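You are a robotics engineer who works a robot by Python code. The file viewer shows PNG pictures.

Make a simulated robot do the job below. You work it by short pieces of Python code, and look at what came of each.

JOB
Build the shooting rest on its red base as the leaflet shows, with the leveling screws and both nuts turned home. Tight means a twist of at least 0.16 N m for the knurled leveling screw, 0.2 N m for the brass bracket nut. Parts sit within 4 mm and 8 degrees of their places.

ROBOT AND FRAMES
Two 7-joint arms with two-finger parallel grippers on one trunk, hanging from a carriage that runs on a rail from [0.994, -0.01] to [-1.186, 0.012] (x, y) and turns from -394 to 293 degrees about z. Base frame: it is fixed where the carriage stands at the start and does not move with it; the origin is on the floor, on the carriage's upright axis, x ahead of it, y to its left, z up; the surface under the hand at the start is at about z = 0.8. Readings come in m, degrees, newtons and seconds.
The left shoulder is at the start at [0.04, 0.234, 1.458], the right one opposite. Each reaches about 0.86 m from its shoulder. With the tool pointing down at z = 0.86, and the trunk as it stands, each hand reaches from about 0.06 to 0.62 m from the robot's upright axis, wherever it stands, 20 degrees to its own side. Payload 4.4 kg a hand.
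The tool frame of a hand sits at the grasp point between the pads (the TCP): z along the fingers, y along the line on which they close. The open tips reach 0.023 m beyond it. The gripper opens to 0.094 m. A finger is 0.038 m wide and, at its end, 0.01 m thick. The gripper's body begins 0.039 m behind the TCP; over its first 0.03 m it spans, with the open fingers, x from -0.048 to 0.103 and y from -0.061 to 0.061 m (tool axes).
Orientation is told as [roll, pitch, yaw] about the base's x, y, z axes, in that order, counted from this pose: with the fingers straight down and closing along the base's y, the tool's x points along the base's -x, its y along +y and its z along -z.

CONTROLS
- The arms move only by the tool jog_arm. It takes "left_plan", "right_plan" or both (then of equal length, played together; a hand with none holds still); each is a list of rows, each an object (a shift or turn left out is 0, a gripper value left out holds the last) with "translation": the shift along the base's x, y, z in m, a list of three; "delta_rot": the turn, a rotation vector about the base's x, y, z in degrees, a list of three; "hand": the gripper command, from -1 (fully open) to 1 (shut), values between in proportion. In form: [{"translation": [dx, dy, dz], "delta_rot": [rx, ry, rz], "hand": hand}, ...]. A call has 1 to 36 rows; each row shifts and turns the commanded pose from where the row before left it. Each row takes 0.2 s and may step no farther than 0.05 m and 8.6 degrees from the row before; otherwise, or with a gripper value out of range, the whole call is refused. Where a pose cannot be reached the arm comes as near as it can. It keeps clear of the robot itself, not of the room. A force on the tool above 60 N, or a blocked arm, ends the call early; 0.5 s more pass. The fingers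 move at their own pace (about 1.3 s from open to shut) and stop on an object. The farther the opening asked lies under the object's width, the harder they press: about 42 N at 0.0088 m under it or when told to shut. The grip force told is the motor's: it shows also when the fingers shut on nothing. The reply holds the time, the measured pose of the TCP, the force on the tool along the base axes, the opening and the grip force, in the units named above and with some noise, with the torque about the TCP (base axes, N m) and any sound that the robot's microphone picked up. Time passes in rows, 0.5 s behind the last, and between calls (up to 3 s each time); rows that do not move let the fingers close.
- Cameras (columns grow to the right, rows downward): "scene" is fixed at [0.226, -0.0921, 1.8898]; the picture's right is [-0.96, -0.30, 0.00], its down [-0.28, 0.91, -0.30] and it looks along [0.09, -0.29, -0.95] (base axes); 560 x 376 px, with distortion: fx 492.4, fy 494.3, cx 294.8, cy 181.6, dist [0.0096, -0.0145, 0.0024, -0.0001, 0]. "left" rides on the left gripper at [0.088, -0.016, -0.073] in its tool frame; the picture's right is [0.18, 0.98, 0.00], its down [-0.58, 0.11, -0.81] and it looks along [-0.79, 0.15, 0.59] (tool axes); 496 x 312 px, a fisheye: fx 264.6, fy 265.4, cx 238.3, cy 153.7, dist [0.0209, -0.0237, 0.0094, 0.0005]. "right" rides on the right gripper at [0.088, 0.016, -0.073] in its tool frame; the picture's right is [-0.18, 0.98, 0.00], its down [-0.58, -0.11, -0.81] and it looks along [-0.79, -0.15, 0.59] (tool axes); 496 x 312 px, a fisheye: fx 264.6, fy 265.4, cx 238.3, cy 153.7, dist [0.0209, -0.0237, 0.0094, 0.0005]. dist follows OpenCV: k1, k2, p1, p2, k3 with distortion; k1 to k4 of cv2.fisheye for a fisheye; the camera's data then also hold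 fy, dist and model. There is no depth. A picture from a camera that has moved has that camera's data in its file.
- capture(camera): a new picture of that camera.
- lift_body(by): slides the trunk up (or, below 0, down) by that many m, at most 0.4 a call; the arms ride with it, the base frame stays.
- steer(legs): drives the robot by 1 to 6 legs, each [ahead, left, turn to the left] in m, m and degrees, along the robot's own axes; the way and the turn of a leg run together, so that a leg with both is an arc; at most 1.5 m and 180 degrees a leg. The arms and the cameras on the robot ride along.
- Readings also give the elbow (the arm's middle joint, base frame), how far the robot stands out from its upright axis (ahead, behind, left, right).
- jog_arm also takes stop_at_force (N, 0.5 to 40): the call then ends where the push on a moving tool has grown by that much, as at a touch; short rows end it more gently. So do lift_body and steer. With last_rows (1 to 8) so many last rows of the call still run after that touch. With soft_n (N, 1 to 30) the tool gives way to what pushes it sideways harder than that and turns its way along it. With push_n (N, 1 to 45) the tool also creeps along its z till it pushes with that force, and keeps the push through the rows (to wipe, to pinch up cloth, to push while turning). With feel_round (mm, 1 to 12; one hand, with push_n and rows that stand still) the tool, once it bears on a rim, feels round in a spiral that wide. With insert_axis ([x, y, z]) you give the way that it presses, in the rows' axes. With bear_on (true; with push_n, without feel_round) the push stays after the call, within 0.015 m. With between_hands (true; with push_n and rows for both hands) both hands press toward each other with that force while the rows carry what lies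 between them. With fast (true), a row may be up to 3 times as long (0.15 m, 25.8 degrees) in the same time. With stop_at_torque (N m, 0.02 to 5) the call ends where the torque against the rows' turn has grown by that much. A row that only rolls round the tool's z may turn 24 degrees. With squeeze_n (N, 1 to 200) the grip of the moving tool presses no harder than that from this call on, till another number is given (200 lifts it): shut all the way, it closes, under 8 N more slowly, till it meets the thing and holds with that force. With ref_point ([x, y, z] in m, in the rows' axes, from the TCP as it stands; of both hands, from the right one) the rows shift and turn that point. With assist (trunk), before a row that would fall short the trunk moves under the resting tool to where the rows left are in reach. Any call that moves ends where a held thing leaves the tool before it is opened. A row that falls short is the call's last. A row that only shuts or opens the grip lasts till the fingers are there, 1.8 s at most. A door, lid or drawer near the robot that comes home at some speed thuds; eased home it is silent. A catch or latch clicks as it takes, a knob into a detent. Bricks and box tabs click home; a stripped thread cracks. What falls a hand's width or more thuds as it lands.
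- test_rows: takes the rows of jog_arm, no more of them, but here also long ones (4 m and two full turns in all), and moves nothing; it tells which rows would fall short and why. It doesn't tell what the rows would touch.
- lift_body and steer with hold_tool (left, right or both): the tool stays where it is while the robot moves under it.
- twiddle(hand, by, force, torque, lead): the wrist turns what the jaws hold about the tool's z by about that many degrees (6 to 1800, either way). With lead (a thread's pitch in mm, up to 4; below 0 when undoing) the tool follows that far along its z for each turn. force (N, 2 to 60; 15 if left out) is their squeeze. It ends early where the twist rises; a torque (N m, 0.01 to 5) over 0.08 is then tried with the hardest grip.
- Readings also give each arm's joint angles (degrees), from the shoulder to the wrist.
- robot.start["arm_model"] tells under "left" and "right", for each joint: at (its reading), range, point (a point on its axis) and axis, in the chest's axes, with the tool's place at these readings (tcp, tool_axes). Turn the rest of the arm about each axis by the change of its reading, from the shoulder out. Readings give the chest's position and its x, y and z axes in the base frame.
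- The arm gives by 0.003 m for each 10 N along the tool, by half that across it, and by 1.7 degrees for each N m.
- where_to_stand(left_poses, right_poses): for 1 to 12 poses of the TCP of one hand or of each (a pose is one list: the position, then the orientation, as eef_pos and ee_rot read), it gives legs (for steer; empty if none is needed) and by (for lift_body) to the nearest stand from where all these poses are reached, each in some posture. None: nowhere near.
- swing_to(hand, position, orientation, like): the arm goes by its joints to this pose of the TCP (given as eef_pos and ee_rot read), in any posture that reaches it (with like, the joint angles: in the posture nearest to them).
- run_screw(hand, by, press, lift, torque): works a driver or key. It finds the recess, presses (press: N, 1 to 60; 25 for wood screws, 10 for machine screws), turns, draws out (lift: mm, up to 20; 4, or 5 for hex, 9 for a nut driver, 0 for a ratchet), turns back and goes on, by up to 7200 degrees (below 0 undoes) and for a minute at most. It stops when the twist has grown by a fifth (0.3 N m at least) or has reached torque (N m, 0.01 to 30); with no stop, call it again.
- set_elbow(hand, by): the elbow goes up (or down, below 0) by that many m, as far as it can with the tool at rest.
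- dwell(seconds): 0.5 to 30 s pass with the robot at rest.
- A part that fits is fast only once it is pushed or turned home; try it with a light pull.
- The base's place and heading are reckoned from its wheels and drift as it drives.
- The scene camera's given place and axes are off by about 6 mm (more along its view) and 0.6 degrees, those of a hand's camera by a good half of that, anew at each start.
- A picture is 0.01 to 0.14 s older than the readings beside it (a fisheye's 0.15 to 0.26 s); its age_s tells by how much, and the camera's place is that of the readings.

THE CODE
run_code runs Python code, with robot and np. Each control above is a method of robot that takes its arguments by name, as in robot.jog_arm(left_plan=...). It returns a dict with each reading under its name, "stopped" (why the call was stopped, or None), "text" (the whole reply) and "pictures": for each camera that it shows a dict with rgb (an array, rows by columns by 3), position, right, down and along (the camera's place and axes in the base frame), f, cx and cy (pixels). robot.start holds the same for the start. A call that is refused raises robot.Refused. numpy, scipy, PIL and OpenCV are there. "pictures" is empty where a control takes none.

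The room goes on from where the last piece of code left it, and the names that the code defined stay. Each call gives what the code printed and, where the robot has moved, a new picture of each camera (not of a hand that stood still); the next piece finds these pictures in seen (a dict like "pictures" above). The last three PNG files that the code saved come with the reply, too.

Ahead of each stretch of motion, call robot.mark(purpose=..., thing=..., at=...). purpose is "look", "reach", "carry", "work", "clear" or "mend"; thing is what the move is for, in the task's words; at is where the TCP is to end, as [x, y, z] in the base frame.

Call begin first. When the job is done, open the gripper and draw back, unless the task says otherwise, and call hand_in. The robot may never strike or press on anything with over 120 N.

Request:
begin()

```text
The code runs in /workdir/runs/start0.
time_s: 0.0
left_eef_pos: [0.443, -0.0698, 1.0785]
left_ee_rot: [0.0, 0.0, 0.1]
left_contact_force: [-0.7, 0.4, 0.4]
left_moment: [-0.01, -0.04, -0.02]
left_gripper_width: 0.094
left_finger_force: 0.0
left_joint angles: [43.8, 2.7, -66.7, 87.3, 41.6, -102.0, 69.2]
left_elbow: [0.3107, 0.2245, 1.1945]
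right_eef_pos: [0.2799, -0.4354, 1.0933]
right_ee_rot: [0.0, 0.1, 0.0]
right_contact_force: [0.6, 0.1, 0.5]
right_moment: [0.0, 0.0, -0.03]
right_gripper_width: 0.0943
right_finger_force: 0.0
right_joint angles: [-26.2, 85.8, -11.1, 126.6, 62.4, -63.4, 42.7]
right_elbow: [0.051, -0.6047, 1.4184]
trunk travel left (down, up): [-0.675, 0.095]
robot x, y, heading: [-0.0014, -0.0016, 0.1]
stands out: [0.493, 0.094, 0.304, 0.681]
chest position: [0.0005, -0.0004, 1.4592]
chest axes: [[1.0, 0.0, 0.0], [0.0, 1.0, 0.0], [0.0, 0.0, 1.0]]
at 0 s; pictures: scene, right, left
```

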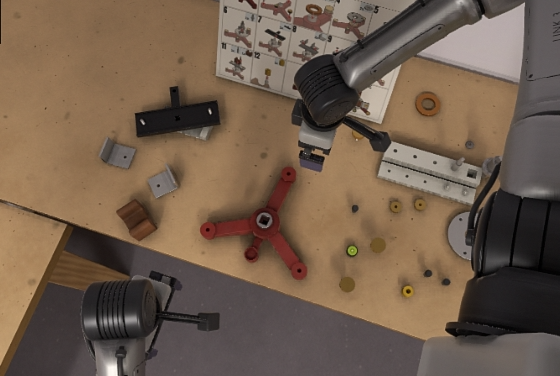

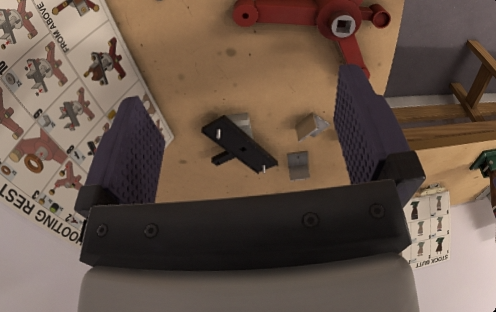

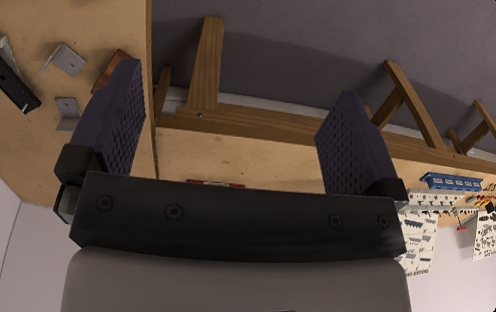

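```python
import numpy as np, cv2, os
from PIL import Image
print(os.getcwd())
print(robot.start.keys())
P=robot.start['pictures']
for k,v in P.items():
    print(k,{kk:(vv if kk!='rgb' else vv.shape) for kk,vv in v.items()})
print(robot.start['arm_model'])
def up(img,name,box=None,s=3):
    if box is not None:
        x0,y0,x1,y1=box; img=img[y0:y1,x0:x1]
    im=cv2.resize(np.ascontiguousarray(img),None,fx=s,fy=s,interpolation=cv2.INTER_CUBIC)
    Image.fromarray(im).save(name)
up(P['scene']['rgb'],'s.png',s=3)
up(P['right']['rgb'],'r.png',s=3)
up(P['scene']['rgb'],'s2.png',box=(200,0,420,130),s=7)
```

```text
/workdir/runs/start0
dict_keys(['stopped', 'text', 'time_s', 'left_eef_pos', 'left_ee_rot', 'left_contact_force', 'left_moment', 'left_gripper_width', 'left_finger_force', 'left_joint angles', 'left_elbow', 'right_eef_pos', 'right_ee_rot', 'right_contact_force', 'right_moment', 'right_gripper_width', 'right_finger_force', 'right_joint angles', 'right_elbow', 'trunk travel left (down, up)', 'robot x, y, heading', 'stands out', 'chest position', 'chest axes', 'pictures', 'arm_model'])
scene {'position': array([ 0.226 , -0.0921,  1.8898]), 'right': array([-0.9555, -0.2951,  0.    ]), 'down': array([-0.2812,  0.9106, -0.3027]), 'along': array([ 0.0893, -0.2892, -0.9531]), 'f': 492.4, 'cx': 294.8, 'cy': 181.6, 'fy': 494.3, 'dist': array([ 0.0096, -0.0145,  0.0024, -0.0001,  0.    ]), 'model': 'radial', 'age_s': 0.091, 'rgb': (376, 560, 3)}
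right {'position': array([ 0.1942, -0.4184,  1.1653]), 'right': array([ 0.1828,  0.9831, -0.0015]), 'down': array([ 0.5814, -0.1068,  0.8065]), 'along': array([ 0.7927, -0.1484, -0.5913]), 'f': 264.6, 'cx': 238.3, 'cy': 153.7, 'fy': 265.4, 'dist': array([ 0.0209, -0.0237,  0.0094,  0.0005]), 'model': 'fisheye', 'age_s': 0.209, 'rgb': (312, 496, 3)}
left {'position': array([ 0.3538, -0.0884,  1.1504]), 'right': array([-0.1834,  0.9831, -0.001 ]), 'down': array([0.5815, 0.1093, 0.8062]), 'along': array([ 0.7927,  0.1473, -0.5917]), 'f': 264.6, 'cx': 238.3, 'cy': 153.7, 'fy': 265.4, 'dist': array([ 0.0209, -0.0237,  0.0094,  0.0005]), 'model': 'fisheye', 'age_s': 0.229, 'rgb': (312, 496, 3)}
{'left': {'at': [43.76, 2.7, -66.68, 87.3, 41.55, -102.03, 69.17], 'range': [[-66.0, 170.0], [-23.0, 147.0], [-147.0, 147.0], [2.0, 144.0], [-164.0, 164.0], [-115.0, 115.0], [-172.0, 172.0]], 'point': [[0.04, 0.1614, 0.0], [0.04, 0.2343, 0.0], [0.1176, 0.2396, -0.081], [0.3086, 0.2233, -0.2626], [0.366, 0.1309, -0.2638], [0.443, -0.0714, -0.2176], [0.443, -0.0714, -0.2726]], 'axis': [[0.0, -1.0, 0.0], [0.7222, 0.0, 0.6917], [-0.6909, -0.0471, 0.7214], [-0.6503, -0.3955, -0.6486], [-0.3481, 0.914, -0.2083], [-0.9345, -0.3559, 0.0002], [0.0002, -0.0001, 1.0]], 'slides': [False, False, False, False, False, False, False], 'tcp': [0.443, -0.0714, -0.3796], 'tool_axes': [[-1.0, -0.0002, 0.0002], [-0.0002, 1.0, 0.0001], [-0.0002, 0.0001, -1.0]]}, 'right': {'at': [-26.19, 85.82, -11.13, 126.59, 62.43, -63.44, 42.65], 'range': [[-66.0, 170.0], [-23.0, 147.0], [-147.0, 147.0], [2.0, 144.0], [-164.0, 164.0], [-115.0, 115.0], [-172.0, 172.0]], 'point': [[0.04, -0.1614, 0.0], [0.04, -0.2344, 0.0], [0.0364, -0.3464, -0.0073], [0.0528, -0.6074, -0.0434], [0.1354, -0.5691, -0.1029], [0.281, -0.435, -0.202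], [0.281, -0.435, -0.257]], 'axis': [[0.0, -1.0, 0.0], [-0.8973, 0.0, 0.4414], [-0.0321, -0.9973, -0.0653], [0.6052, -0.0714, 0.7929], [0.6578, 0.6058, -0.4475], [0.6776, -0.7355, 0.0004], [0.0, -0.0006, -1.0]], 'slides': [False, False, False, False, False, False, False], 'tcp': [0.281, -0.4351, -0.364], 'tool_axes': [[-1.0, -0.0001, 0.0], [-0.0001, 1.0, -0.0006], [0.0, -0.0006, -1.0]]}}
at 0 s; pictures: s.png, r.png, s2.png
```

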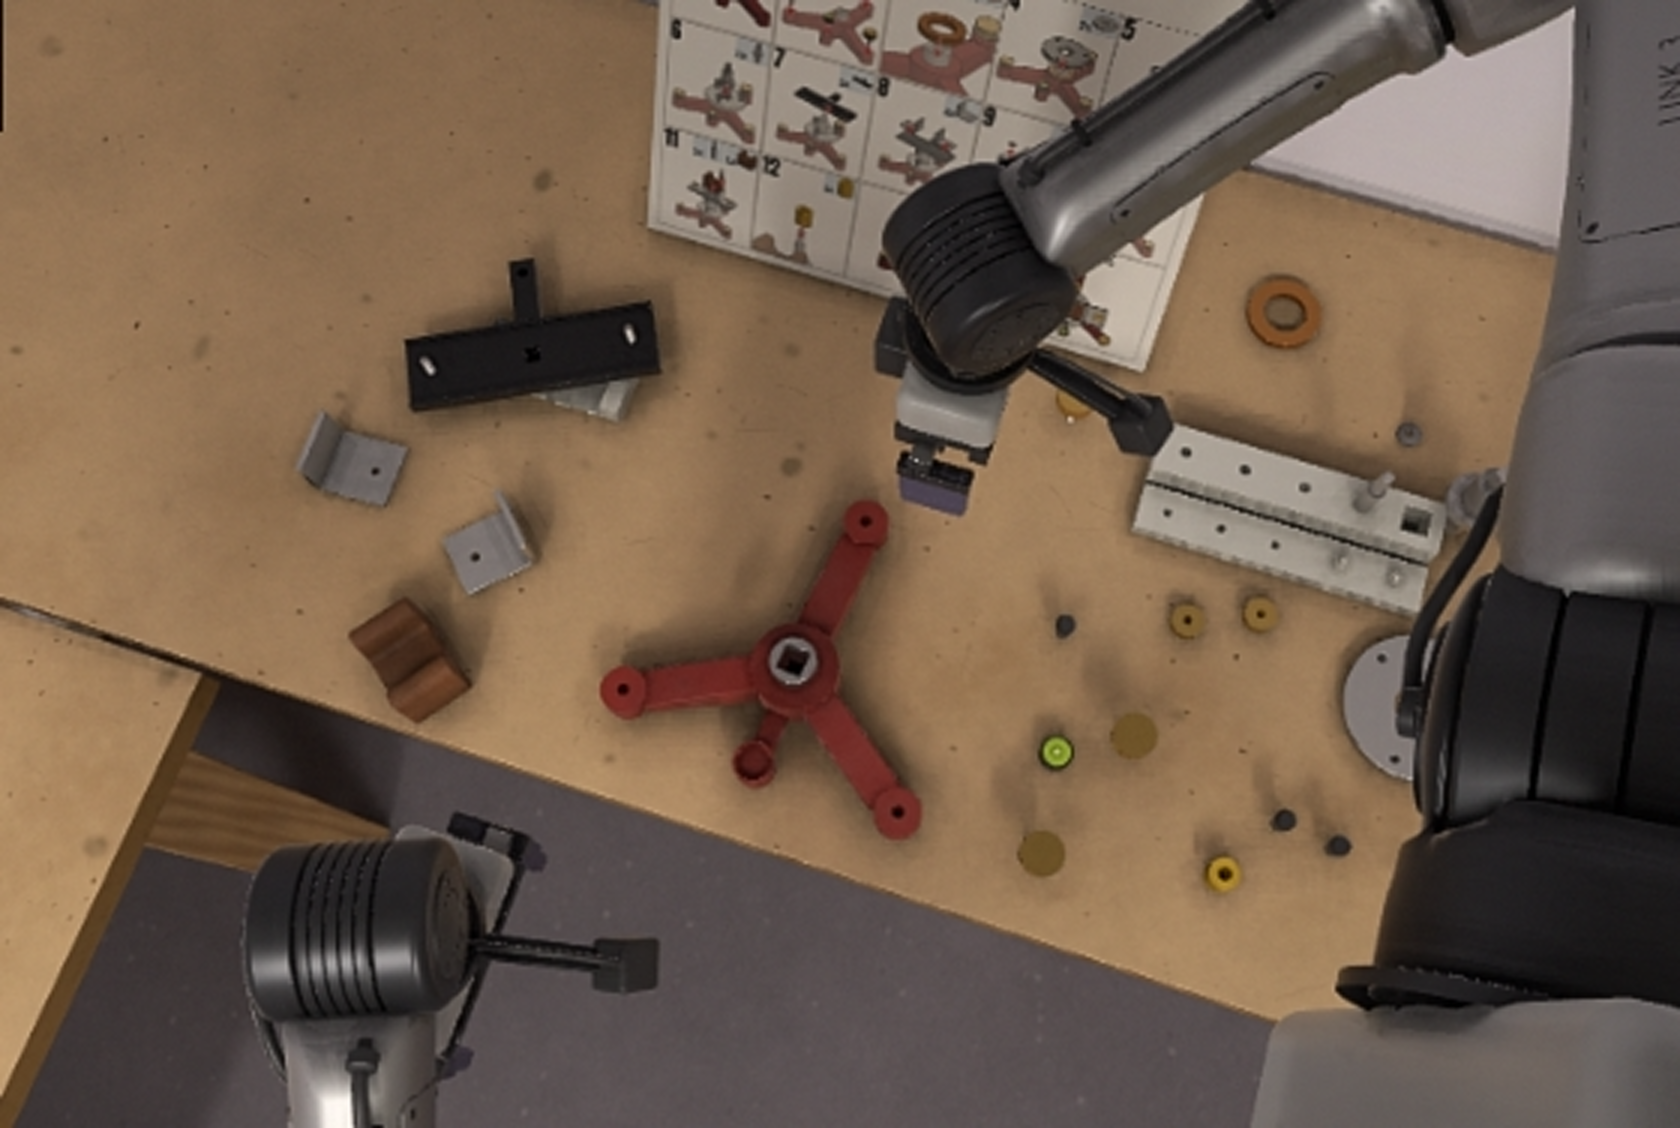

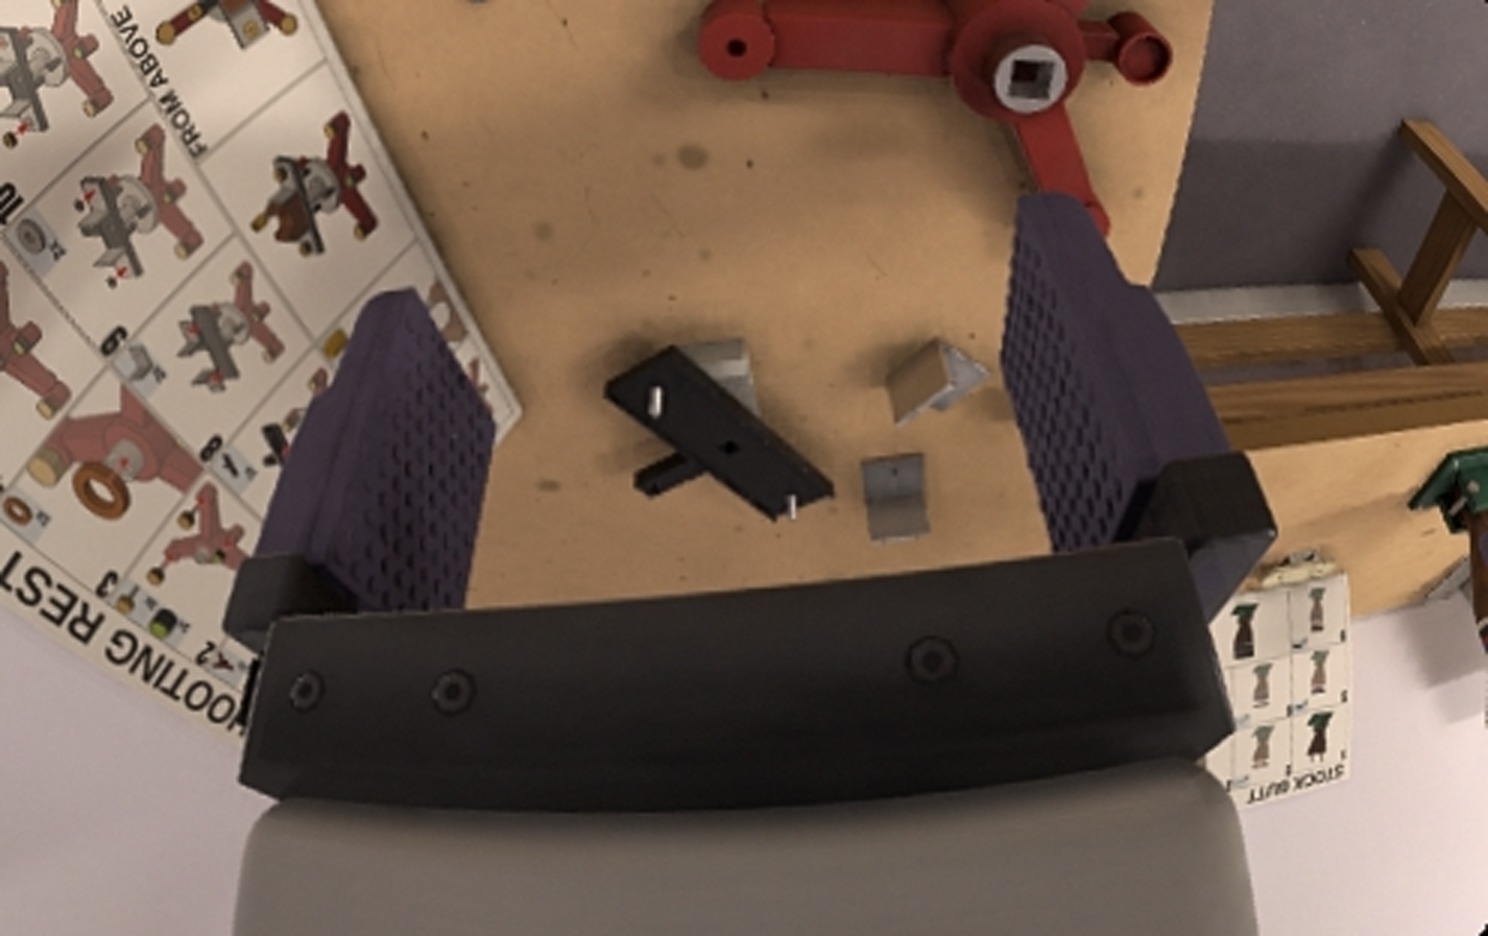

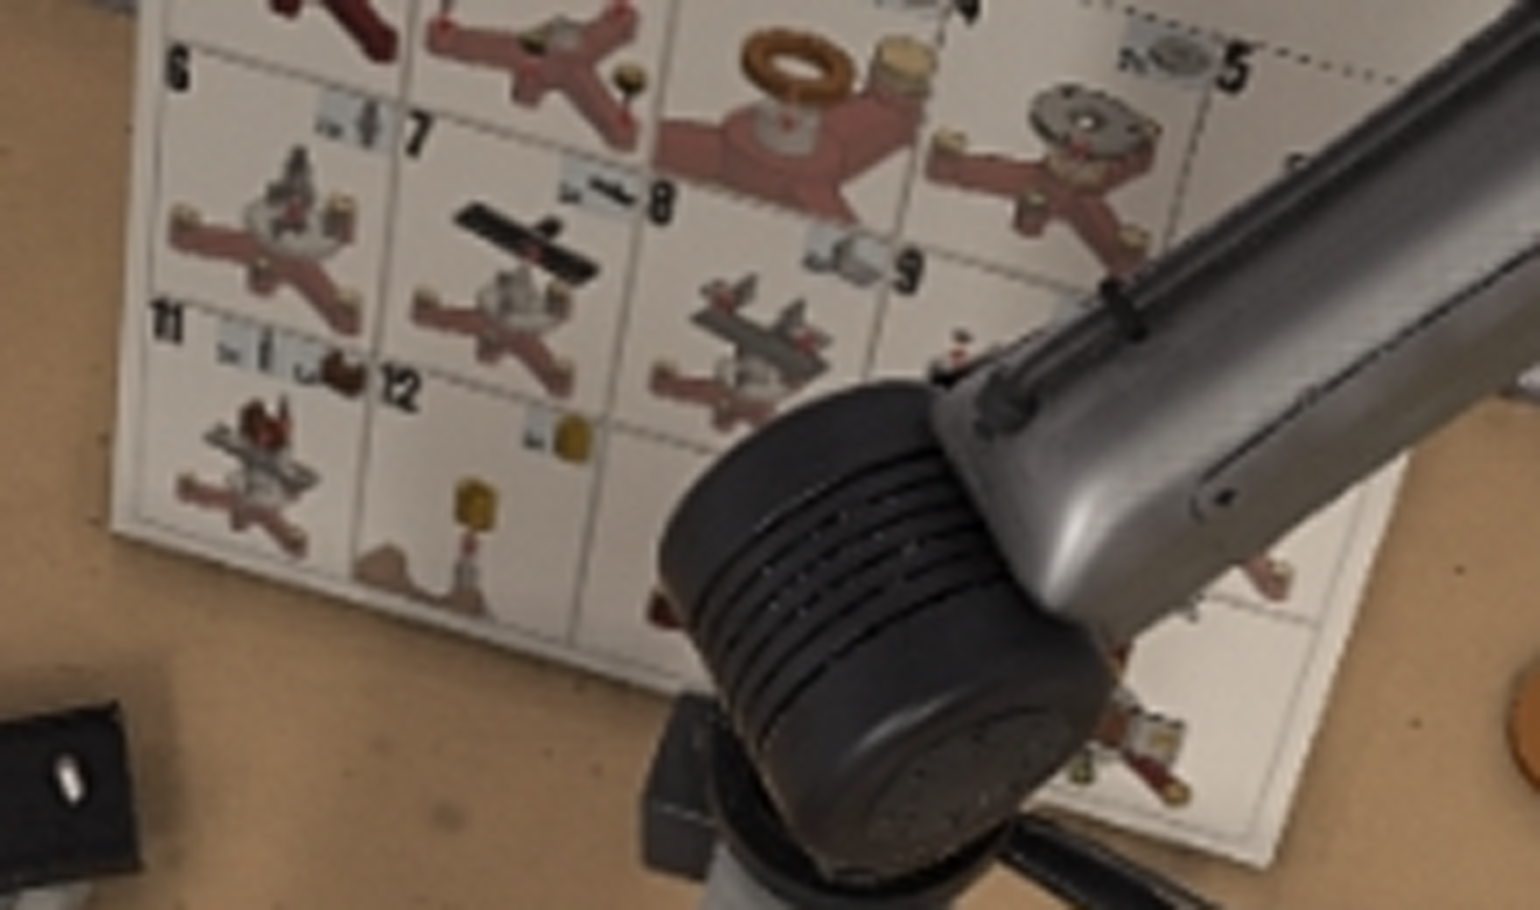

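```python
from scipy.spatial.transform import Rotation as Rot
def K(c): return np.array([[c['f'],0,c['cx']],[0,c.get('fy',c['f']),c['cy']],[0,0,1.]])
def Rc(c):
    M=np.stack([c['right'],c['down'],c['along']],1)
    u,s,vt=np.linalg.svd(M); return u@vt
def ray(c,uv):
    uv=np.array(uv,float).reshape(-1,1,2)
    if c['model']=='fisheye': n=cv2.fisheye.undistortPoints(uv,K(c),np.array(c['dist'],float))
    else: n=cv2.undistortPoints(uv,K(c),np.array(c['dist'],float))
    n=n.reshape(-1,2); d=np.c_[n,np.ones(len(n))]@Rc(c).T
    return d/np.linalg.norm(d,axis=1,keepdims=True)
def onz(c,uv,z):
    d=ray(c,uv); p=np.array(c['position'])
    r=p+d*((z-p[2])/d[:,2])[:,None]
    return r[0] if np.ndim(uv)==1 else r
def proj(c,X):
    X=np.array(X,float); one=X.ndim==1
    q=(X.reshape(-1,3)-c['position'])@Rc(c)
    if c['model']=='fisheye':
        r=np.hypot(q[:,0],q[:,1]); th=np.arctan2(r,q[:,2]); k=c['dist']
        td=th*(1+k[0]*th**2+k[1]*th**4+k[2]*th**6+k[3]*th**8)
        s=td/np.maximum(r,1e-12)
        uv=np.c_[c['f']*q[:,0]*s+c['cx'],c['fy']*q[:,1]*s+c['cy']]
    else:
        uv=cv2.projectPoints(q.reshape(-1,1,3),np.zeros(3),np.zeros(3),K(c),np.array(c['dist'],float))[0].reshape(-1,2)
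    return uv[0] if one else uv
def tri(obs):
    A=np.zeros((3,3));b=np.zeros(3)
    for c,uv in obs:
        d=ray(c,uv)[0];M=np.eye(3)-np.outer(d,d);A+=M;b+=M@c['position']
    X=np.linalg.solve(A,b)
    return X,[np.round(proj(c,X)-np.array(uv),1) for c,uv in obs]
np.set_printoptions(precision=4,suppress=True,linewidth=160)
S0=P['scene'];R0=P['right'];L0=P['left']
def f3(u,v,s=3): return ((u+.5)/s-.5,(v+.5)/s-.5)
pts={'base centre':(794,661),'leg A':(866,521),'leg B':(623,689),'leg C':(897,812),'cup':(753,763),'ring':(1284,312),'vial':(1056,752),'scr1':(1041,853),'scr2':(1134,735),'scr3?':(1072,402),'nut1':(1187,620),'nut2':(1260,613),'yellow':(1223,874),'d1':(1065,625),'d2':(1283,820),'d3':(1338,846),'d4':(1408,433),'disc':(1400,705),'post':(1480,497),'plate':(532,354),'br1':(375,470),'br2':(475,556),'bag':(410,660),'leafBL':(648,228),'leafBR':(1143,371),'edge1':(215,677),'edge2':(1270,1018),'back':(1400,205),'rackL':(1135,530),'rackR':(1425,610)}
for k,v in pts.items(): print(k,onz(S0,f3(*v),0.8),onz(S0,f3(*v),0.84))
print(tri([(S0,f3(794,661)),(R0,f3(1031,78))]))
print(tri([(S0,f3(866,521)),(R0,f3(736,47))]))
print(tri([(S0,f3(532,354)),(R0,f3(730,447))]))
print(tri([(S0,f3(648,228)),(R0,f3(522,412))]))
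print(tri([(S0,f3(791,466)),(R0,f3(692,157))]))
print(tri([(S0,f3(543,180)),(R0,f3(548,485))]))
print(tri([(S0,f3(791,349)),(R0,f3(544,231))]))
```

```text
base centre [ 0.3672 -0.3156  0.8   ] [ 0.3621 -0.3074  0.84  ]
leg A [ 0.3485 -0.4376  0.8   ] [ 0.344  -0.4249  0.84  ]
leg B [ 0.4832 -0.2575  0.8   ] [ 0.4737 -0.2514  0.84  ]
leg C [ 0.26   -0.2309  0.8   ] [ 0.2587 -0.2258  0.84  ]
cup [ 0.3721 -0.2337  0.8   ] [ 0.3668 -0.2285  0.84  ]
ring [ 0.0766 -0.7092  0.8   ] [ 0.0821 -0.6866  0.84  ]
vial [ 0.1603 -0.3077  0.8   ] [ 0.1627 -0.2997  0.84  ]
scr1 [ 0.1516 -0.2337  0.8   ] [ 0.1543 -0.2285  0.84  ]
scr2 [ 0.1082 -0.337   0.8   ] [ 0.1126 -0.328   0.84  ]
scr3? [ 0.2211 -0.5816  0.8   ] [ 0.2213 -0.5636  0.84  ]
nut1 [ 0.0913 -0.4343  0.8   ] [ 0.0962 -0.4217  0.84  ]
nut2 [ 0.0394 -0.4561  0.8   ] [ 0.0463 -0.4427  0.84  ]
yellow [ 0.0222 -0.2583  0.8   ] [ 0.0297 -0.2522  0.84  ]
d1 [ 0.179 -0.403  0.8  ] [ 0.1807 -0.3916  0.84  ]
d2 [-0.0109 -0.3088  0.8   ] [-0.0022 -0.3009  0.84  ]
d3 [-0.053  -0.3025  0.8   ] [-0.0427 -0.2947  0.84  ]
d4 [-0.0401 -0.6347  0.8   ] [-0.0303 -0.6148  0.84  ]
disc [-0.076  -0.4178  0.8   ] [-0.065  -0.4059  0.84  ]
post [-0.104  -0.5985  0.8   ] [-0.0919 -0.5799  0.84  ]
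plate [ 0.6485 -0.4935  0.8   ] [ 0.633  -0.4787  0.84  ]
br1 [ 0.73   -0.3642  0.8   ] [ 0.7115 -0.3543  0.84  ]
br2 [ 0.6284 -0.3217  0.8   ] [ 0.6136 -0.3133  0.84  ]
bag [ 0.6444 -0.2312  0.8   ] [ 0.6291 -0.2261  0.84  ]
leafBL [ 0.5981 -0.6285  0.8   ] [ 0.5845 -0.6088  0.84  ]
leafBR [ 0.1735 -0.6245  0.8   ] [ 0.1755 -0.6049  0.84  ]
edge1 [ 0.7793 -0.1762  0.8   ] [ 0.759  -0.1731  0.84  ]
edge2 [-0.0316 -0.1721  0.8   ] [-0.0222 -0.1692  0.84  ]
back [ 0.0054 -0.8343  0.8   ] [ 0.0135 -0.8071  0.84  ]
rackL [ 0.1467 -0.4923  0.8   ] [ 0.1496 -0.4776  0.84  ]
rackR [-0.0801 -0.4957  0.8   ] [-0.0689 -0.4809  0.84  ]
(array([ 0.3628, -0.3073,  0.8462]), [array([-0.5, -0.7]), array([ 0.7, -1.2])])
(array([ 0.349 , -0.4365,  0.8108]), [array([-0.4, -1.1]), array([ 1.2, -1.5])])
(array([ 0.6425, -0.4897,  0.8176]), [array([ 0.1, -1.1]), array([ 1. , -0.6])])
(array([ 0.599 , -0.6345,  0.7976]), [array([ 0.6, -1.6]), array([ 1.9, -0.7])])
(array([ 0.4229, -0.4724,  0.7836]), [array([-0.2, -1.3]), array([ 1.5, -1.2])])
(array([ 0.7023, -0.6541,  0.7901]), [array([ 0.5, -1.3]), array([ 1.3, -0.5])])
(array([ 0.453 , -0.5677,  0.7882]), [array([ 0.3, -1.3]), array([ 1.6, -0.8])])
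at 0 s; pictures: none, as the robot has not moved
```

```python
def onplane(c,uv,p0,n):
    d=ray(c,uv); p=np.array(c['position']); n=np.array(n,float)
    r=p+d*(((np.array(p0)-p)@n)/(d@n))[:,None]
    return r[0] if np.ndim(uv)==1 else r
print(onplane(S0,f3(661,0),[0.598,0,0],[1,0,0]))
print(onplane(S0,f3(1205,190),[0.1735,0,0],[1,0,0]))
print('9',tri([(S0,f3(988,115)),(R0,f3(113,342))]))
print('8',tri([(S0,f3(883,87)),(R0,f3(210,447))]))
def ortho(c,o,ex,ey,w,h,res=0.0005,interp=cv2.INTER_CUBIC):
    nx,ny=int(round(w/res)),int(round(h/res))
    gx,gy=np.meshgrid(np.arange(nx)*res,np.arange(ny)*res)
    X=np.array(o)+gx[...,None]*np.array(ex)+gy[...,None]*np.array(ey)
    uv=proj(c,X.reshape(-1,3)).reshape(ny,nx,2).astype(np.float32)
    return cv2.remap(np.ascontiguousarray(c['rgb']),uv[...,0],uv[...,1],interp)
def save(im,name): Image.fromarray(np.ascontiguousarray(im)).save(name)
```

```text
[ 0.598  -0.7302  0.9642]
[ 0.1735 -0.6936  0.9639]
9 (array([ 0.3372, -0.7122,  0.9587]), [array([ 0.9, -0.4]), array([1.4, 0.3])])
8 (array([ 0.4181, -0.7155,  0.9553]), [array([ 1. , -0.8]), array([1.7, 0. ])])
at 0 s; pictures: none, as the robot has not moved
```

```python
a=np.radians(27.5); upv=np.array([0,-np.sin(a),np.cos(a)])
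o=np.array([0.62,-0.63,0.797])+upv*0.36
A=ortho(S0,o,[-1,0,0],-upv,0.47,0.38,0.0004); B=ortho(R0,o,[-1,0,0],-upv,0.47,0.38,0.0004)
save(A,'a.png');save(B,'b.png')
```

```text
at 0 s; pictures: a.png, b.png
```

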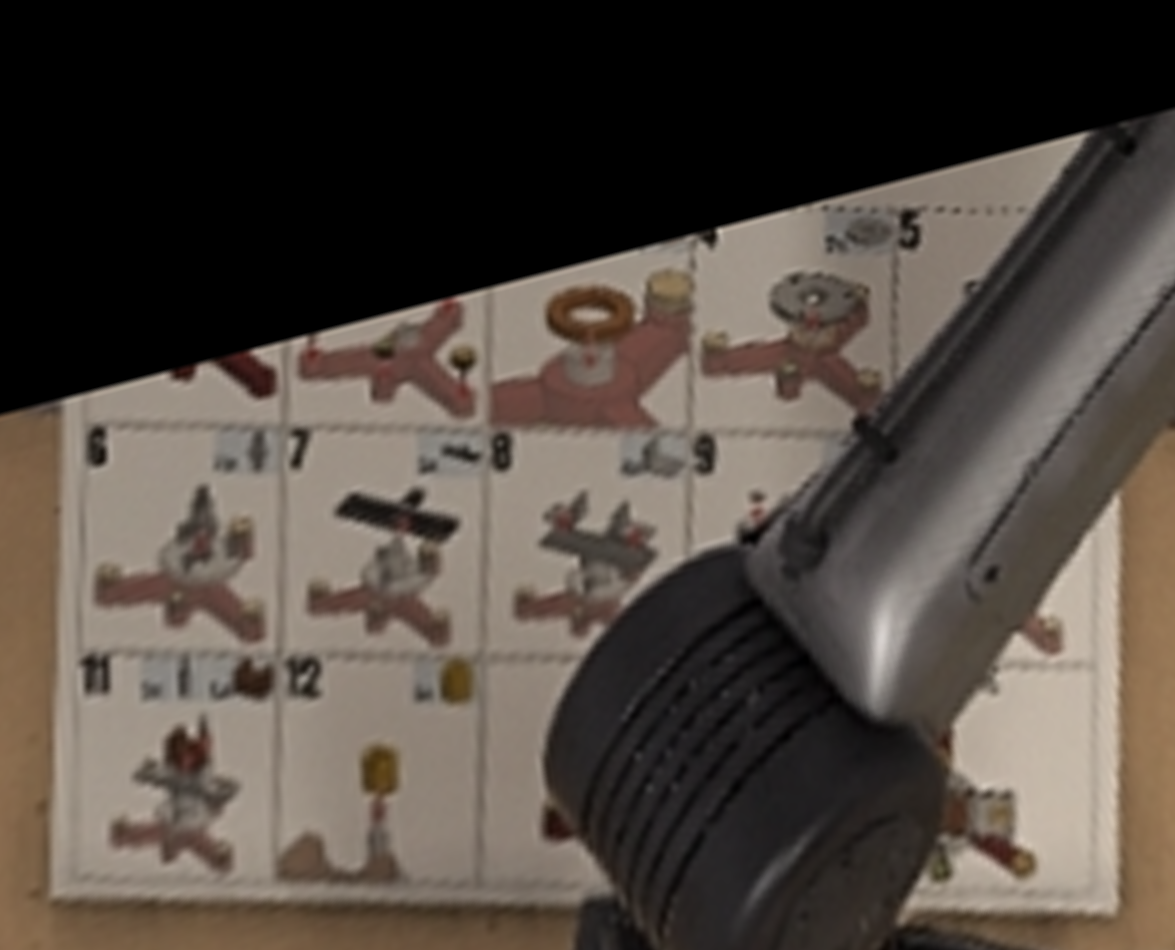

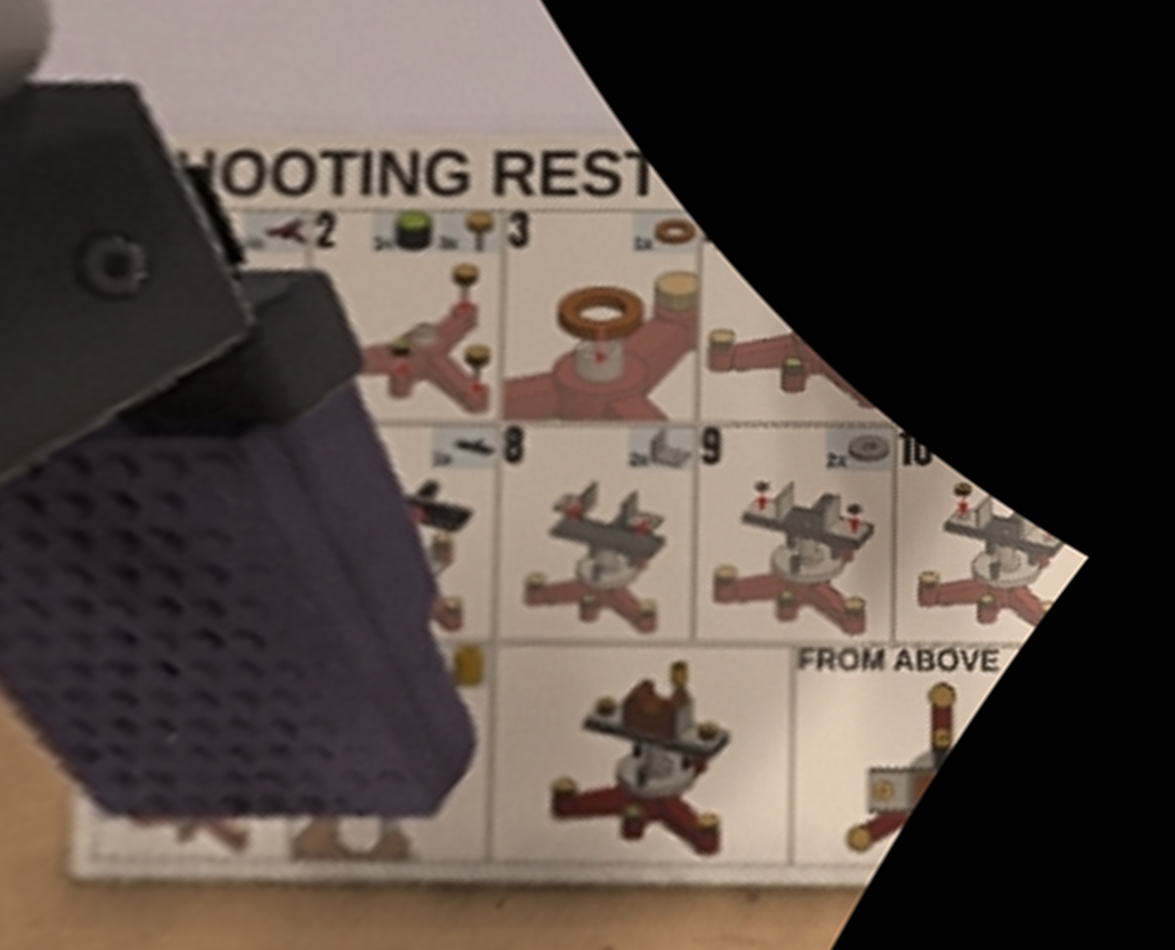

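```python
D0=np.diag([-1.,1,-1])
def R_of(rpy): return Rot.from_euler('xyz',rpy,degrees=True).as_matrix()@D0
def rpy_of(R): return Rot.from_matrix(R@D0).as_euler('xyz',degrees=True)
last=dict(robot.start)
def upd(r):
    global last
    last={**last,**{k:v for k,v in r.items()}}
    return r
def pose(h): return np.array(last[h+'_eef_pos'],float),R_of(last[h+'_ee_rot'])
def hcmd(w): return float(np.clip(1-2*w/0.094,-1,1))
def brief(r,h='right'):
    print('t',r['time_s'],'stop:',r['stopped'],'|',h,'pos',r[h+'_eef_pos'],'rot',r[h+'_ee_rot'],'F',r[h+'_contact_force'],'M',r[h+'_moment'],'w',r[h+'_gripper_width'],'g',r[h+'_finger_force'],'q',r[h+'_joint angles'])
def mkrows(h,wps,R1=None,w=None,step=0.035,astep=7.0,start=None,blend=0.04,rot_span=(0,1),w_at=0.0,nmin=2,rv=None):
    """smooth path through waypoints (corners rounded); turn spread along it"""
    p0,R0_=pose(h) if start is None else start
    pts=[p0]+[np.array(x,float) for x in wps]
    path=[pts[0]]
    for i in range(1,len(pts)-1):
        a,b,c=pts[i-1],pts[i],pts[i+1]
        la,lc=np.linalg.norm(b-a),np.linalg.norm(c-b)
        if la<1e-6 or lc<1e-6: continue
        ra=min(blend,la*(0.5 if i>1 else 0.8)); rc=min(blend,lc*(0.5 if i<len(pts)-2 else 0.8))
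        s,e=b+(a-b)/la*ra,b+(c-b)/lc*rc
        for t in np.linspace(0,1,12): path.append((1-t)**2*s+2*t*(1-t)*b+t*t*e)
    path.append(pts[-1]); path=np.array(path)
    sl=np.r_[0,np.cumsum(np.linalg.norm(np.diff(path,axis=0),axis=1))]; Ltot=sl[-1]
    if rv is None: rv=np.zeros(3) if R1 is None else Rot.from_matrix(R1@R0_.T).as_rotvec(degrees=True)
    rv=np.array(rv,float); ang=np.linalg.norm(rv)
    n=nmin
    while True:
        t=np.linspace(0,1,n+1); k=min(0.5,2.5/n)
        v=np.minimum(1,np.minimum((t[:-1]+t[1:])/2,1-(t[:-1]+t[1:])/2)/k); u=np.r_[0,np.cumsum(v)]/v.sum()
        ur=np.clip((u-rot_span[0])/(rot_span[1]-rot_span[0]),0,1)
        if np.diff(u).max()*Ltot<=step and np.diff(ur).max()*ang<=astep: break
        n+=1
    Pn=np.stack([np.interp(u*Ltot,sl,path[:,j]) for j in range(3)],1) if Ltot>1e-9 else np.tile(p0,(n+1,1))
    rows=[]
    for i in range(n):
        row={'translation':[float(x) for x in Pn[i+1]-Pn[i]],'delta_rot':[float(x) for x in rv*(ur[i+1]-ur[i])]}
        if w is not None and u[i+1]>=w_at: row['hand']=hcmd(w)
        rows.append(row)
    return rows
def jog(h,rows,**kw):
    r=None
    for i in range(0,len(rows),36):
        r=upd(robot.jog_arm(**{h+'_plan':rows[i:i+36]},**kw))
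        if r['stopped']: break
    brief(r,h); return r
def test(h,rows):
    r=robot.test_rows(**{h+'_plan':rows}); print(len(rows),'rows:',r['text'][:900]); return r
def grab(cam,n=4):
    ims=[];ps=[];ax=[]
    for i in range(n):
        r=robot.capture(camera=cam); c=r['pictures'][cam]; ims.append(c['rgb'].astype(np.float32)); ps.append(c['position']); ax.append([c['right'],c['down'],c['along']])
    c=dict(c); c['rgb']=np.clip(np.mean(ims,0)+.5,0,255).astype(np.uint8); c['position']=np.mean(ps,0); c['right'],c['down'],c['along']=np.mean(ax,0)
    return c
CAMOFF={'right':np.array([0.088,0.016,-0.073]),'left':np.array([0.088,-0.016,-0.073])}
nrm=np.array([0,np.cos(a),np.sin(a)])
def leafpt(x,hgt): return np.array([x,-0.63,0.797])+upv*hgt
def lookpose(x,hgt,d,tilt=22,yaw=-82):
    R=Rot.from_euler('x',-tilt,degrees=True).as_matrix()@R_of([0,0,yaw])
    view=np.array([0,-np.cos(np.radians(50-tilt)),-np.sin(np.radians(50-tilt))])
    cam=leafpt(x,hgt)-view*d
    return cam-R@CAMOFF['right'],R
p,R=lookpose(0.27,0.19,0.22)
print(p,rpy_of(R),R[:,2],(p-leafpt(0.3,0))@nrm)
rows=mkrows('right',[p],R)
test('right',rows)
```

```text
[ 0.2664 -0.6337  1.0346] [ -3.2183 -21.7749 -81.3808] [ 0.     -0.3746 -0.9272] 0.10644058192256188
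15 rows: every row is in reach
at 0 s; pictures: scene
```

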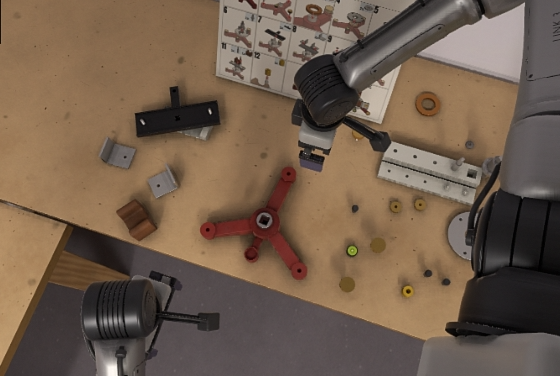

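```python
robot.mark(purpose='look',thing='leaflet',at=[float(x) for x in p])
r=jog('right',rows)
L1=grab('right',6); S1=grab('scene',6)
save(ortho(L1,o+np.array([-0.15,0,0])-upv*0.05,[-1,0,0],-upv,0.32,0.33,0.00025),'a.png')
up(S1['rgb'],'s.png',s=3)
```

```text
t 3.5 stop: None | right pos [0.2675, -0.6326, 1.0344] rot [-3.3, -22.0, -81.3] F [0.1, 0.1, 0.1] M [-0.02, 0.05, 0.0] w 0.0943 g 0.1 q [-23.5, 90.3, -27.0, 102.1, 48.9, -51.6, 119.5]
at 4 s; pictures: scene, right, a.png, s.png
```

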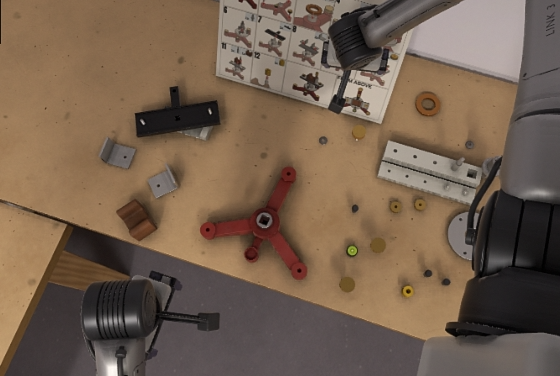

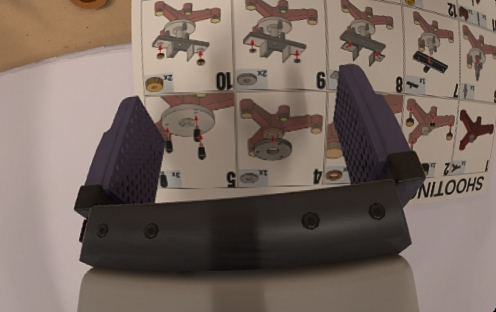

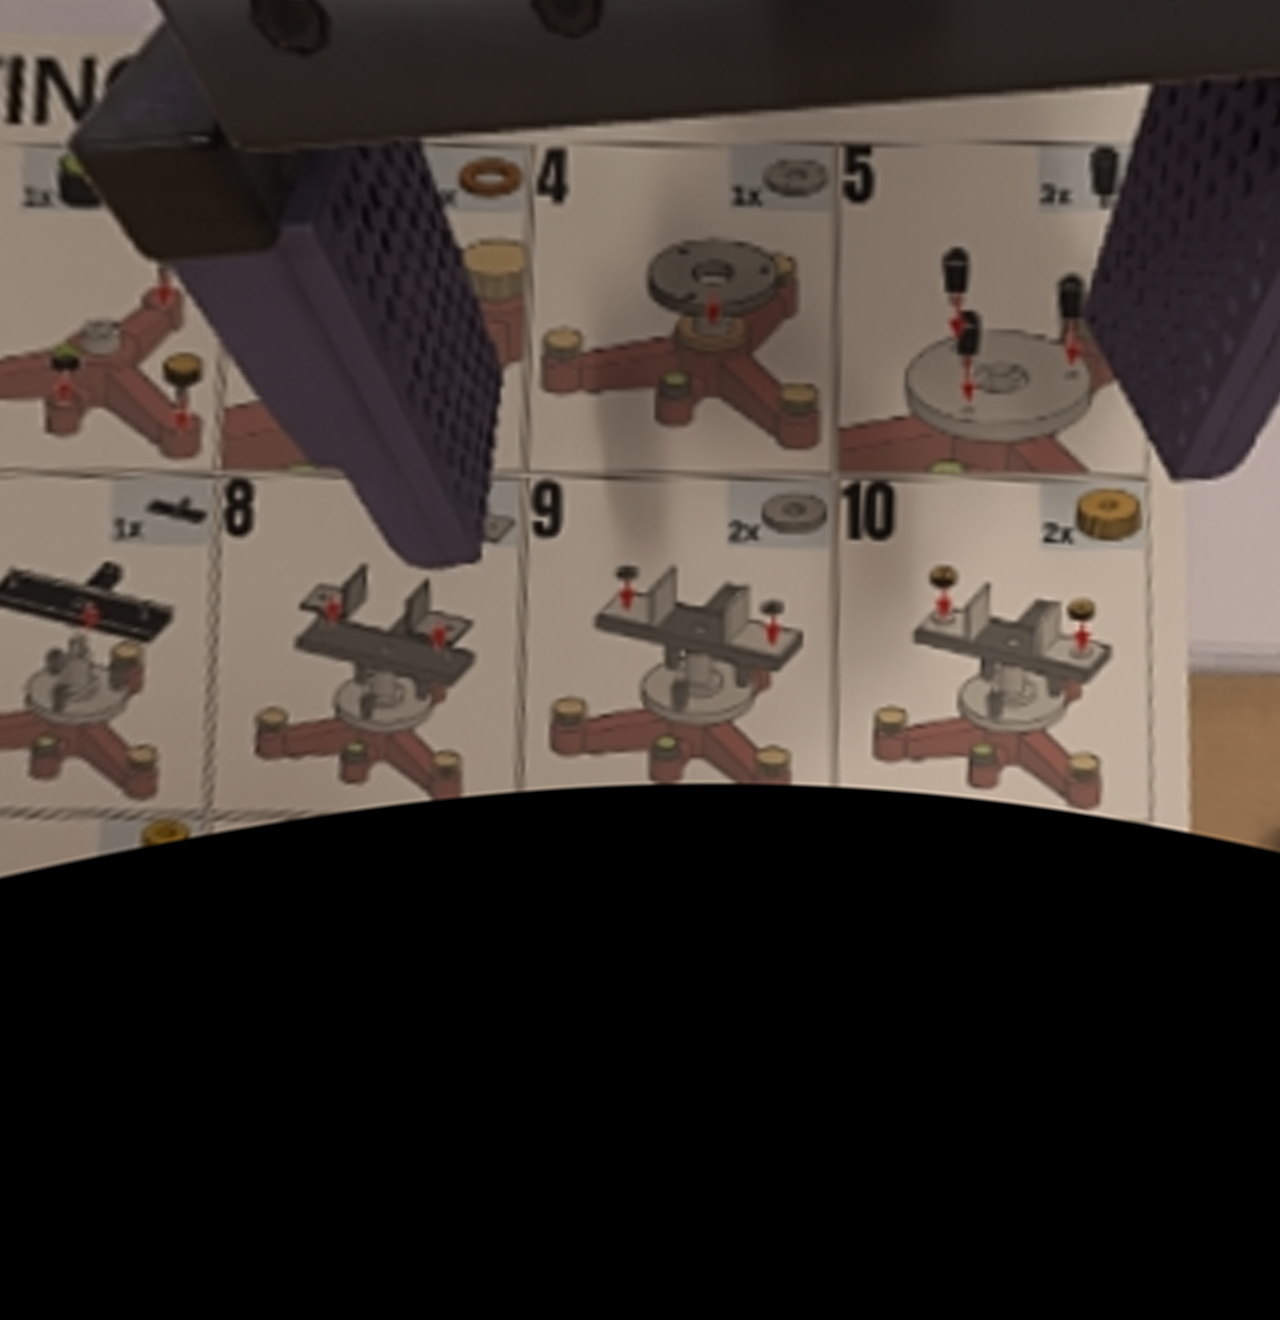

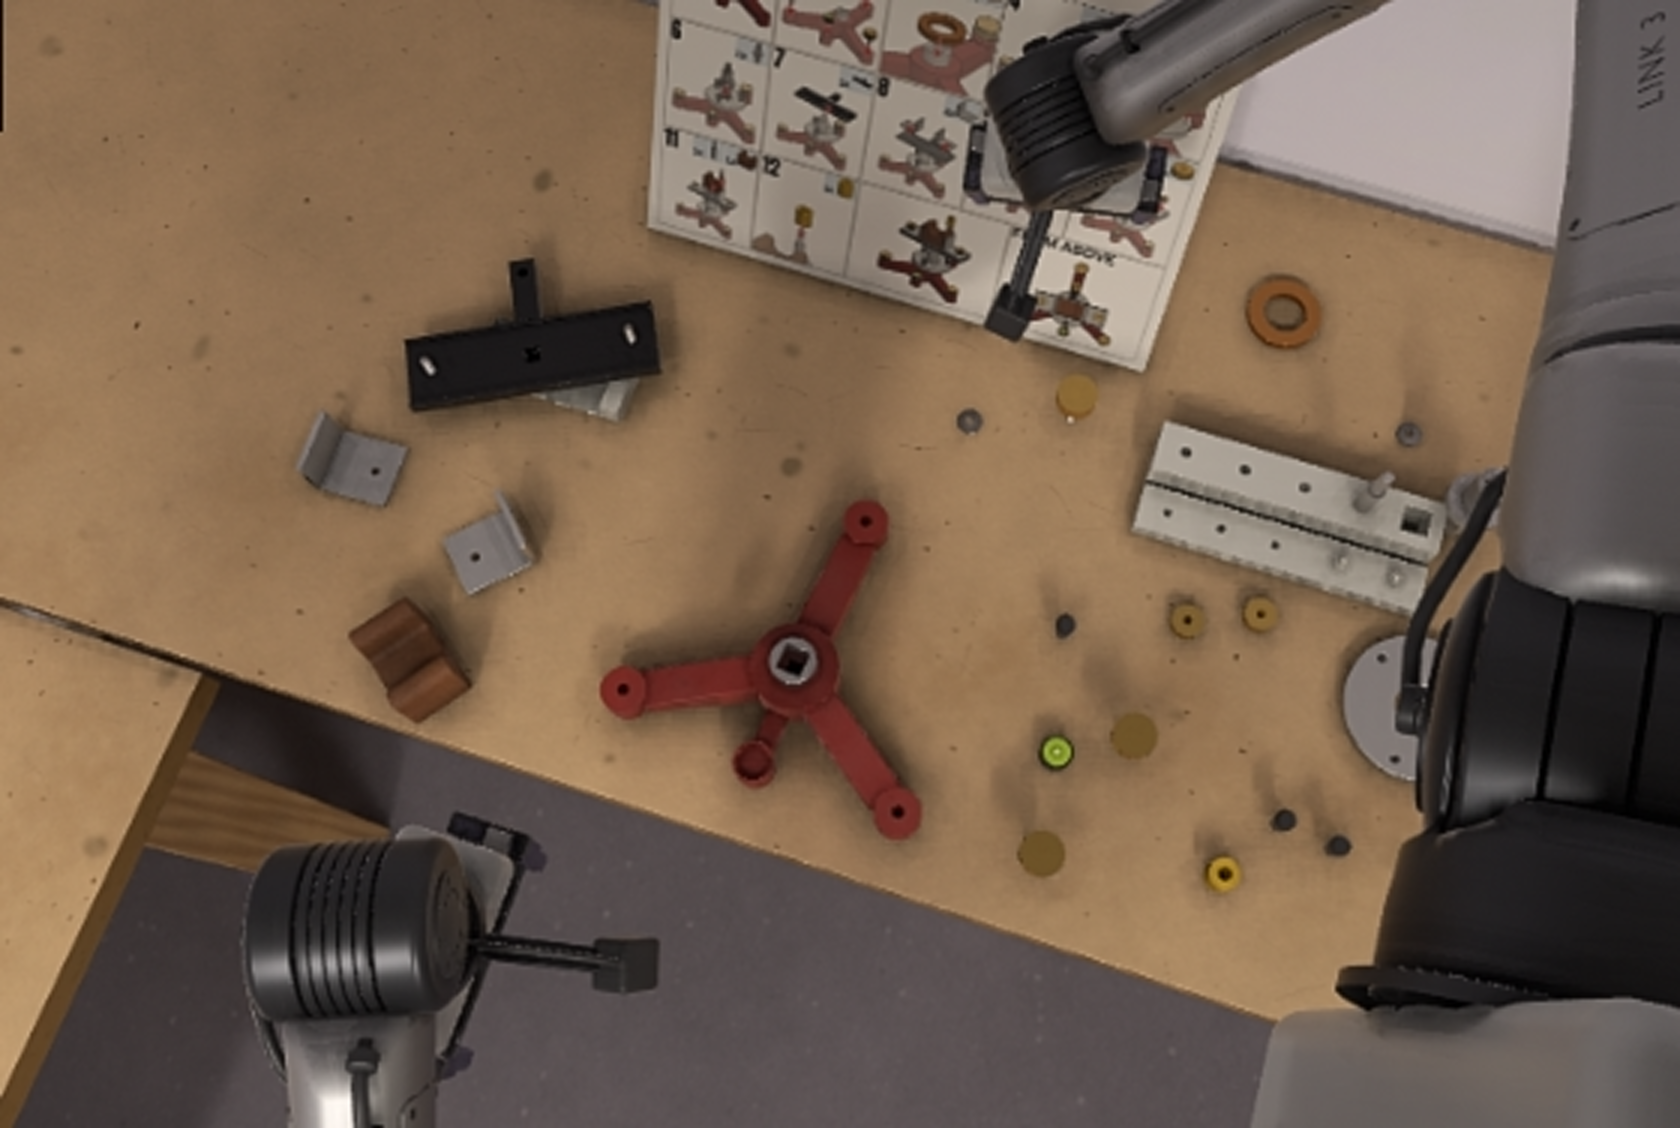

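```python
p,R=lookpose(0.29,0.055,0.19)
print(p,(p-leafpt(0.3,0))@nrm)
robot.mark(purpose='look',thing='leaflet',at=[float(x) for x in p])
r=jog('right',mkrows('right',[p],R))
L2=grab('right',6); S2=grab('scene',6)
save(ortho(L2,leafpt(0.43,0.13),[-1,0,0],-upv,0.27,0.14,0.00017),'a.png')
up(S2['rgb'],'s.png',s=3)
```

```text
[ 0.2864 -0.5978  0.9008] 0.07644172423063668
t 5.2 stop: None | right pos [0.285, -0.5987, 0.9021] rot [-3.4, -21.7, -81.2] F [-0.2, -0.5, -1.0] M [-0.03, 0.0, -0.01] w 0.0943 g 0.0 q [-8.8, 61.5, -30.0, 83.9, 33.4, -59.2, 106.8]
at 5 s; pictures: scene, right, a.png, s.png
```

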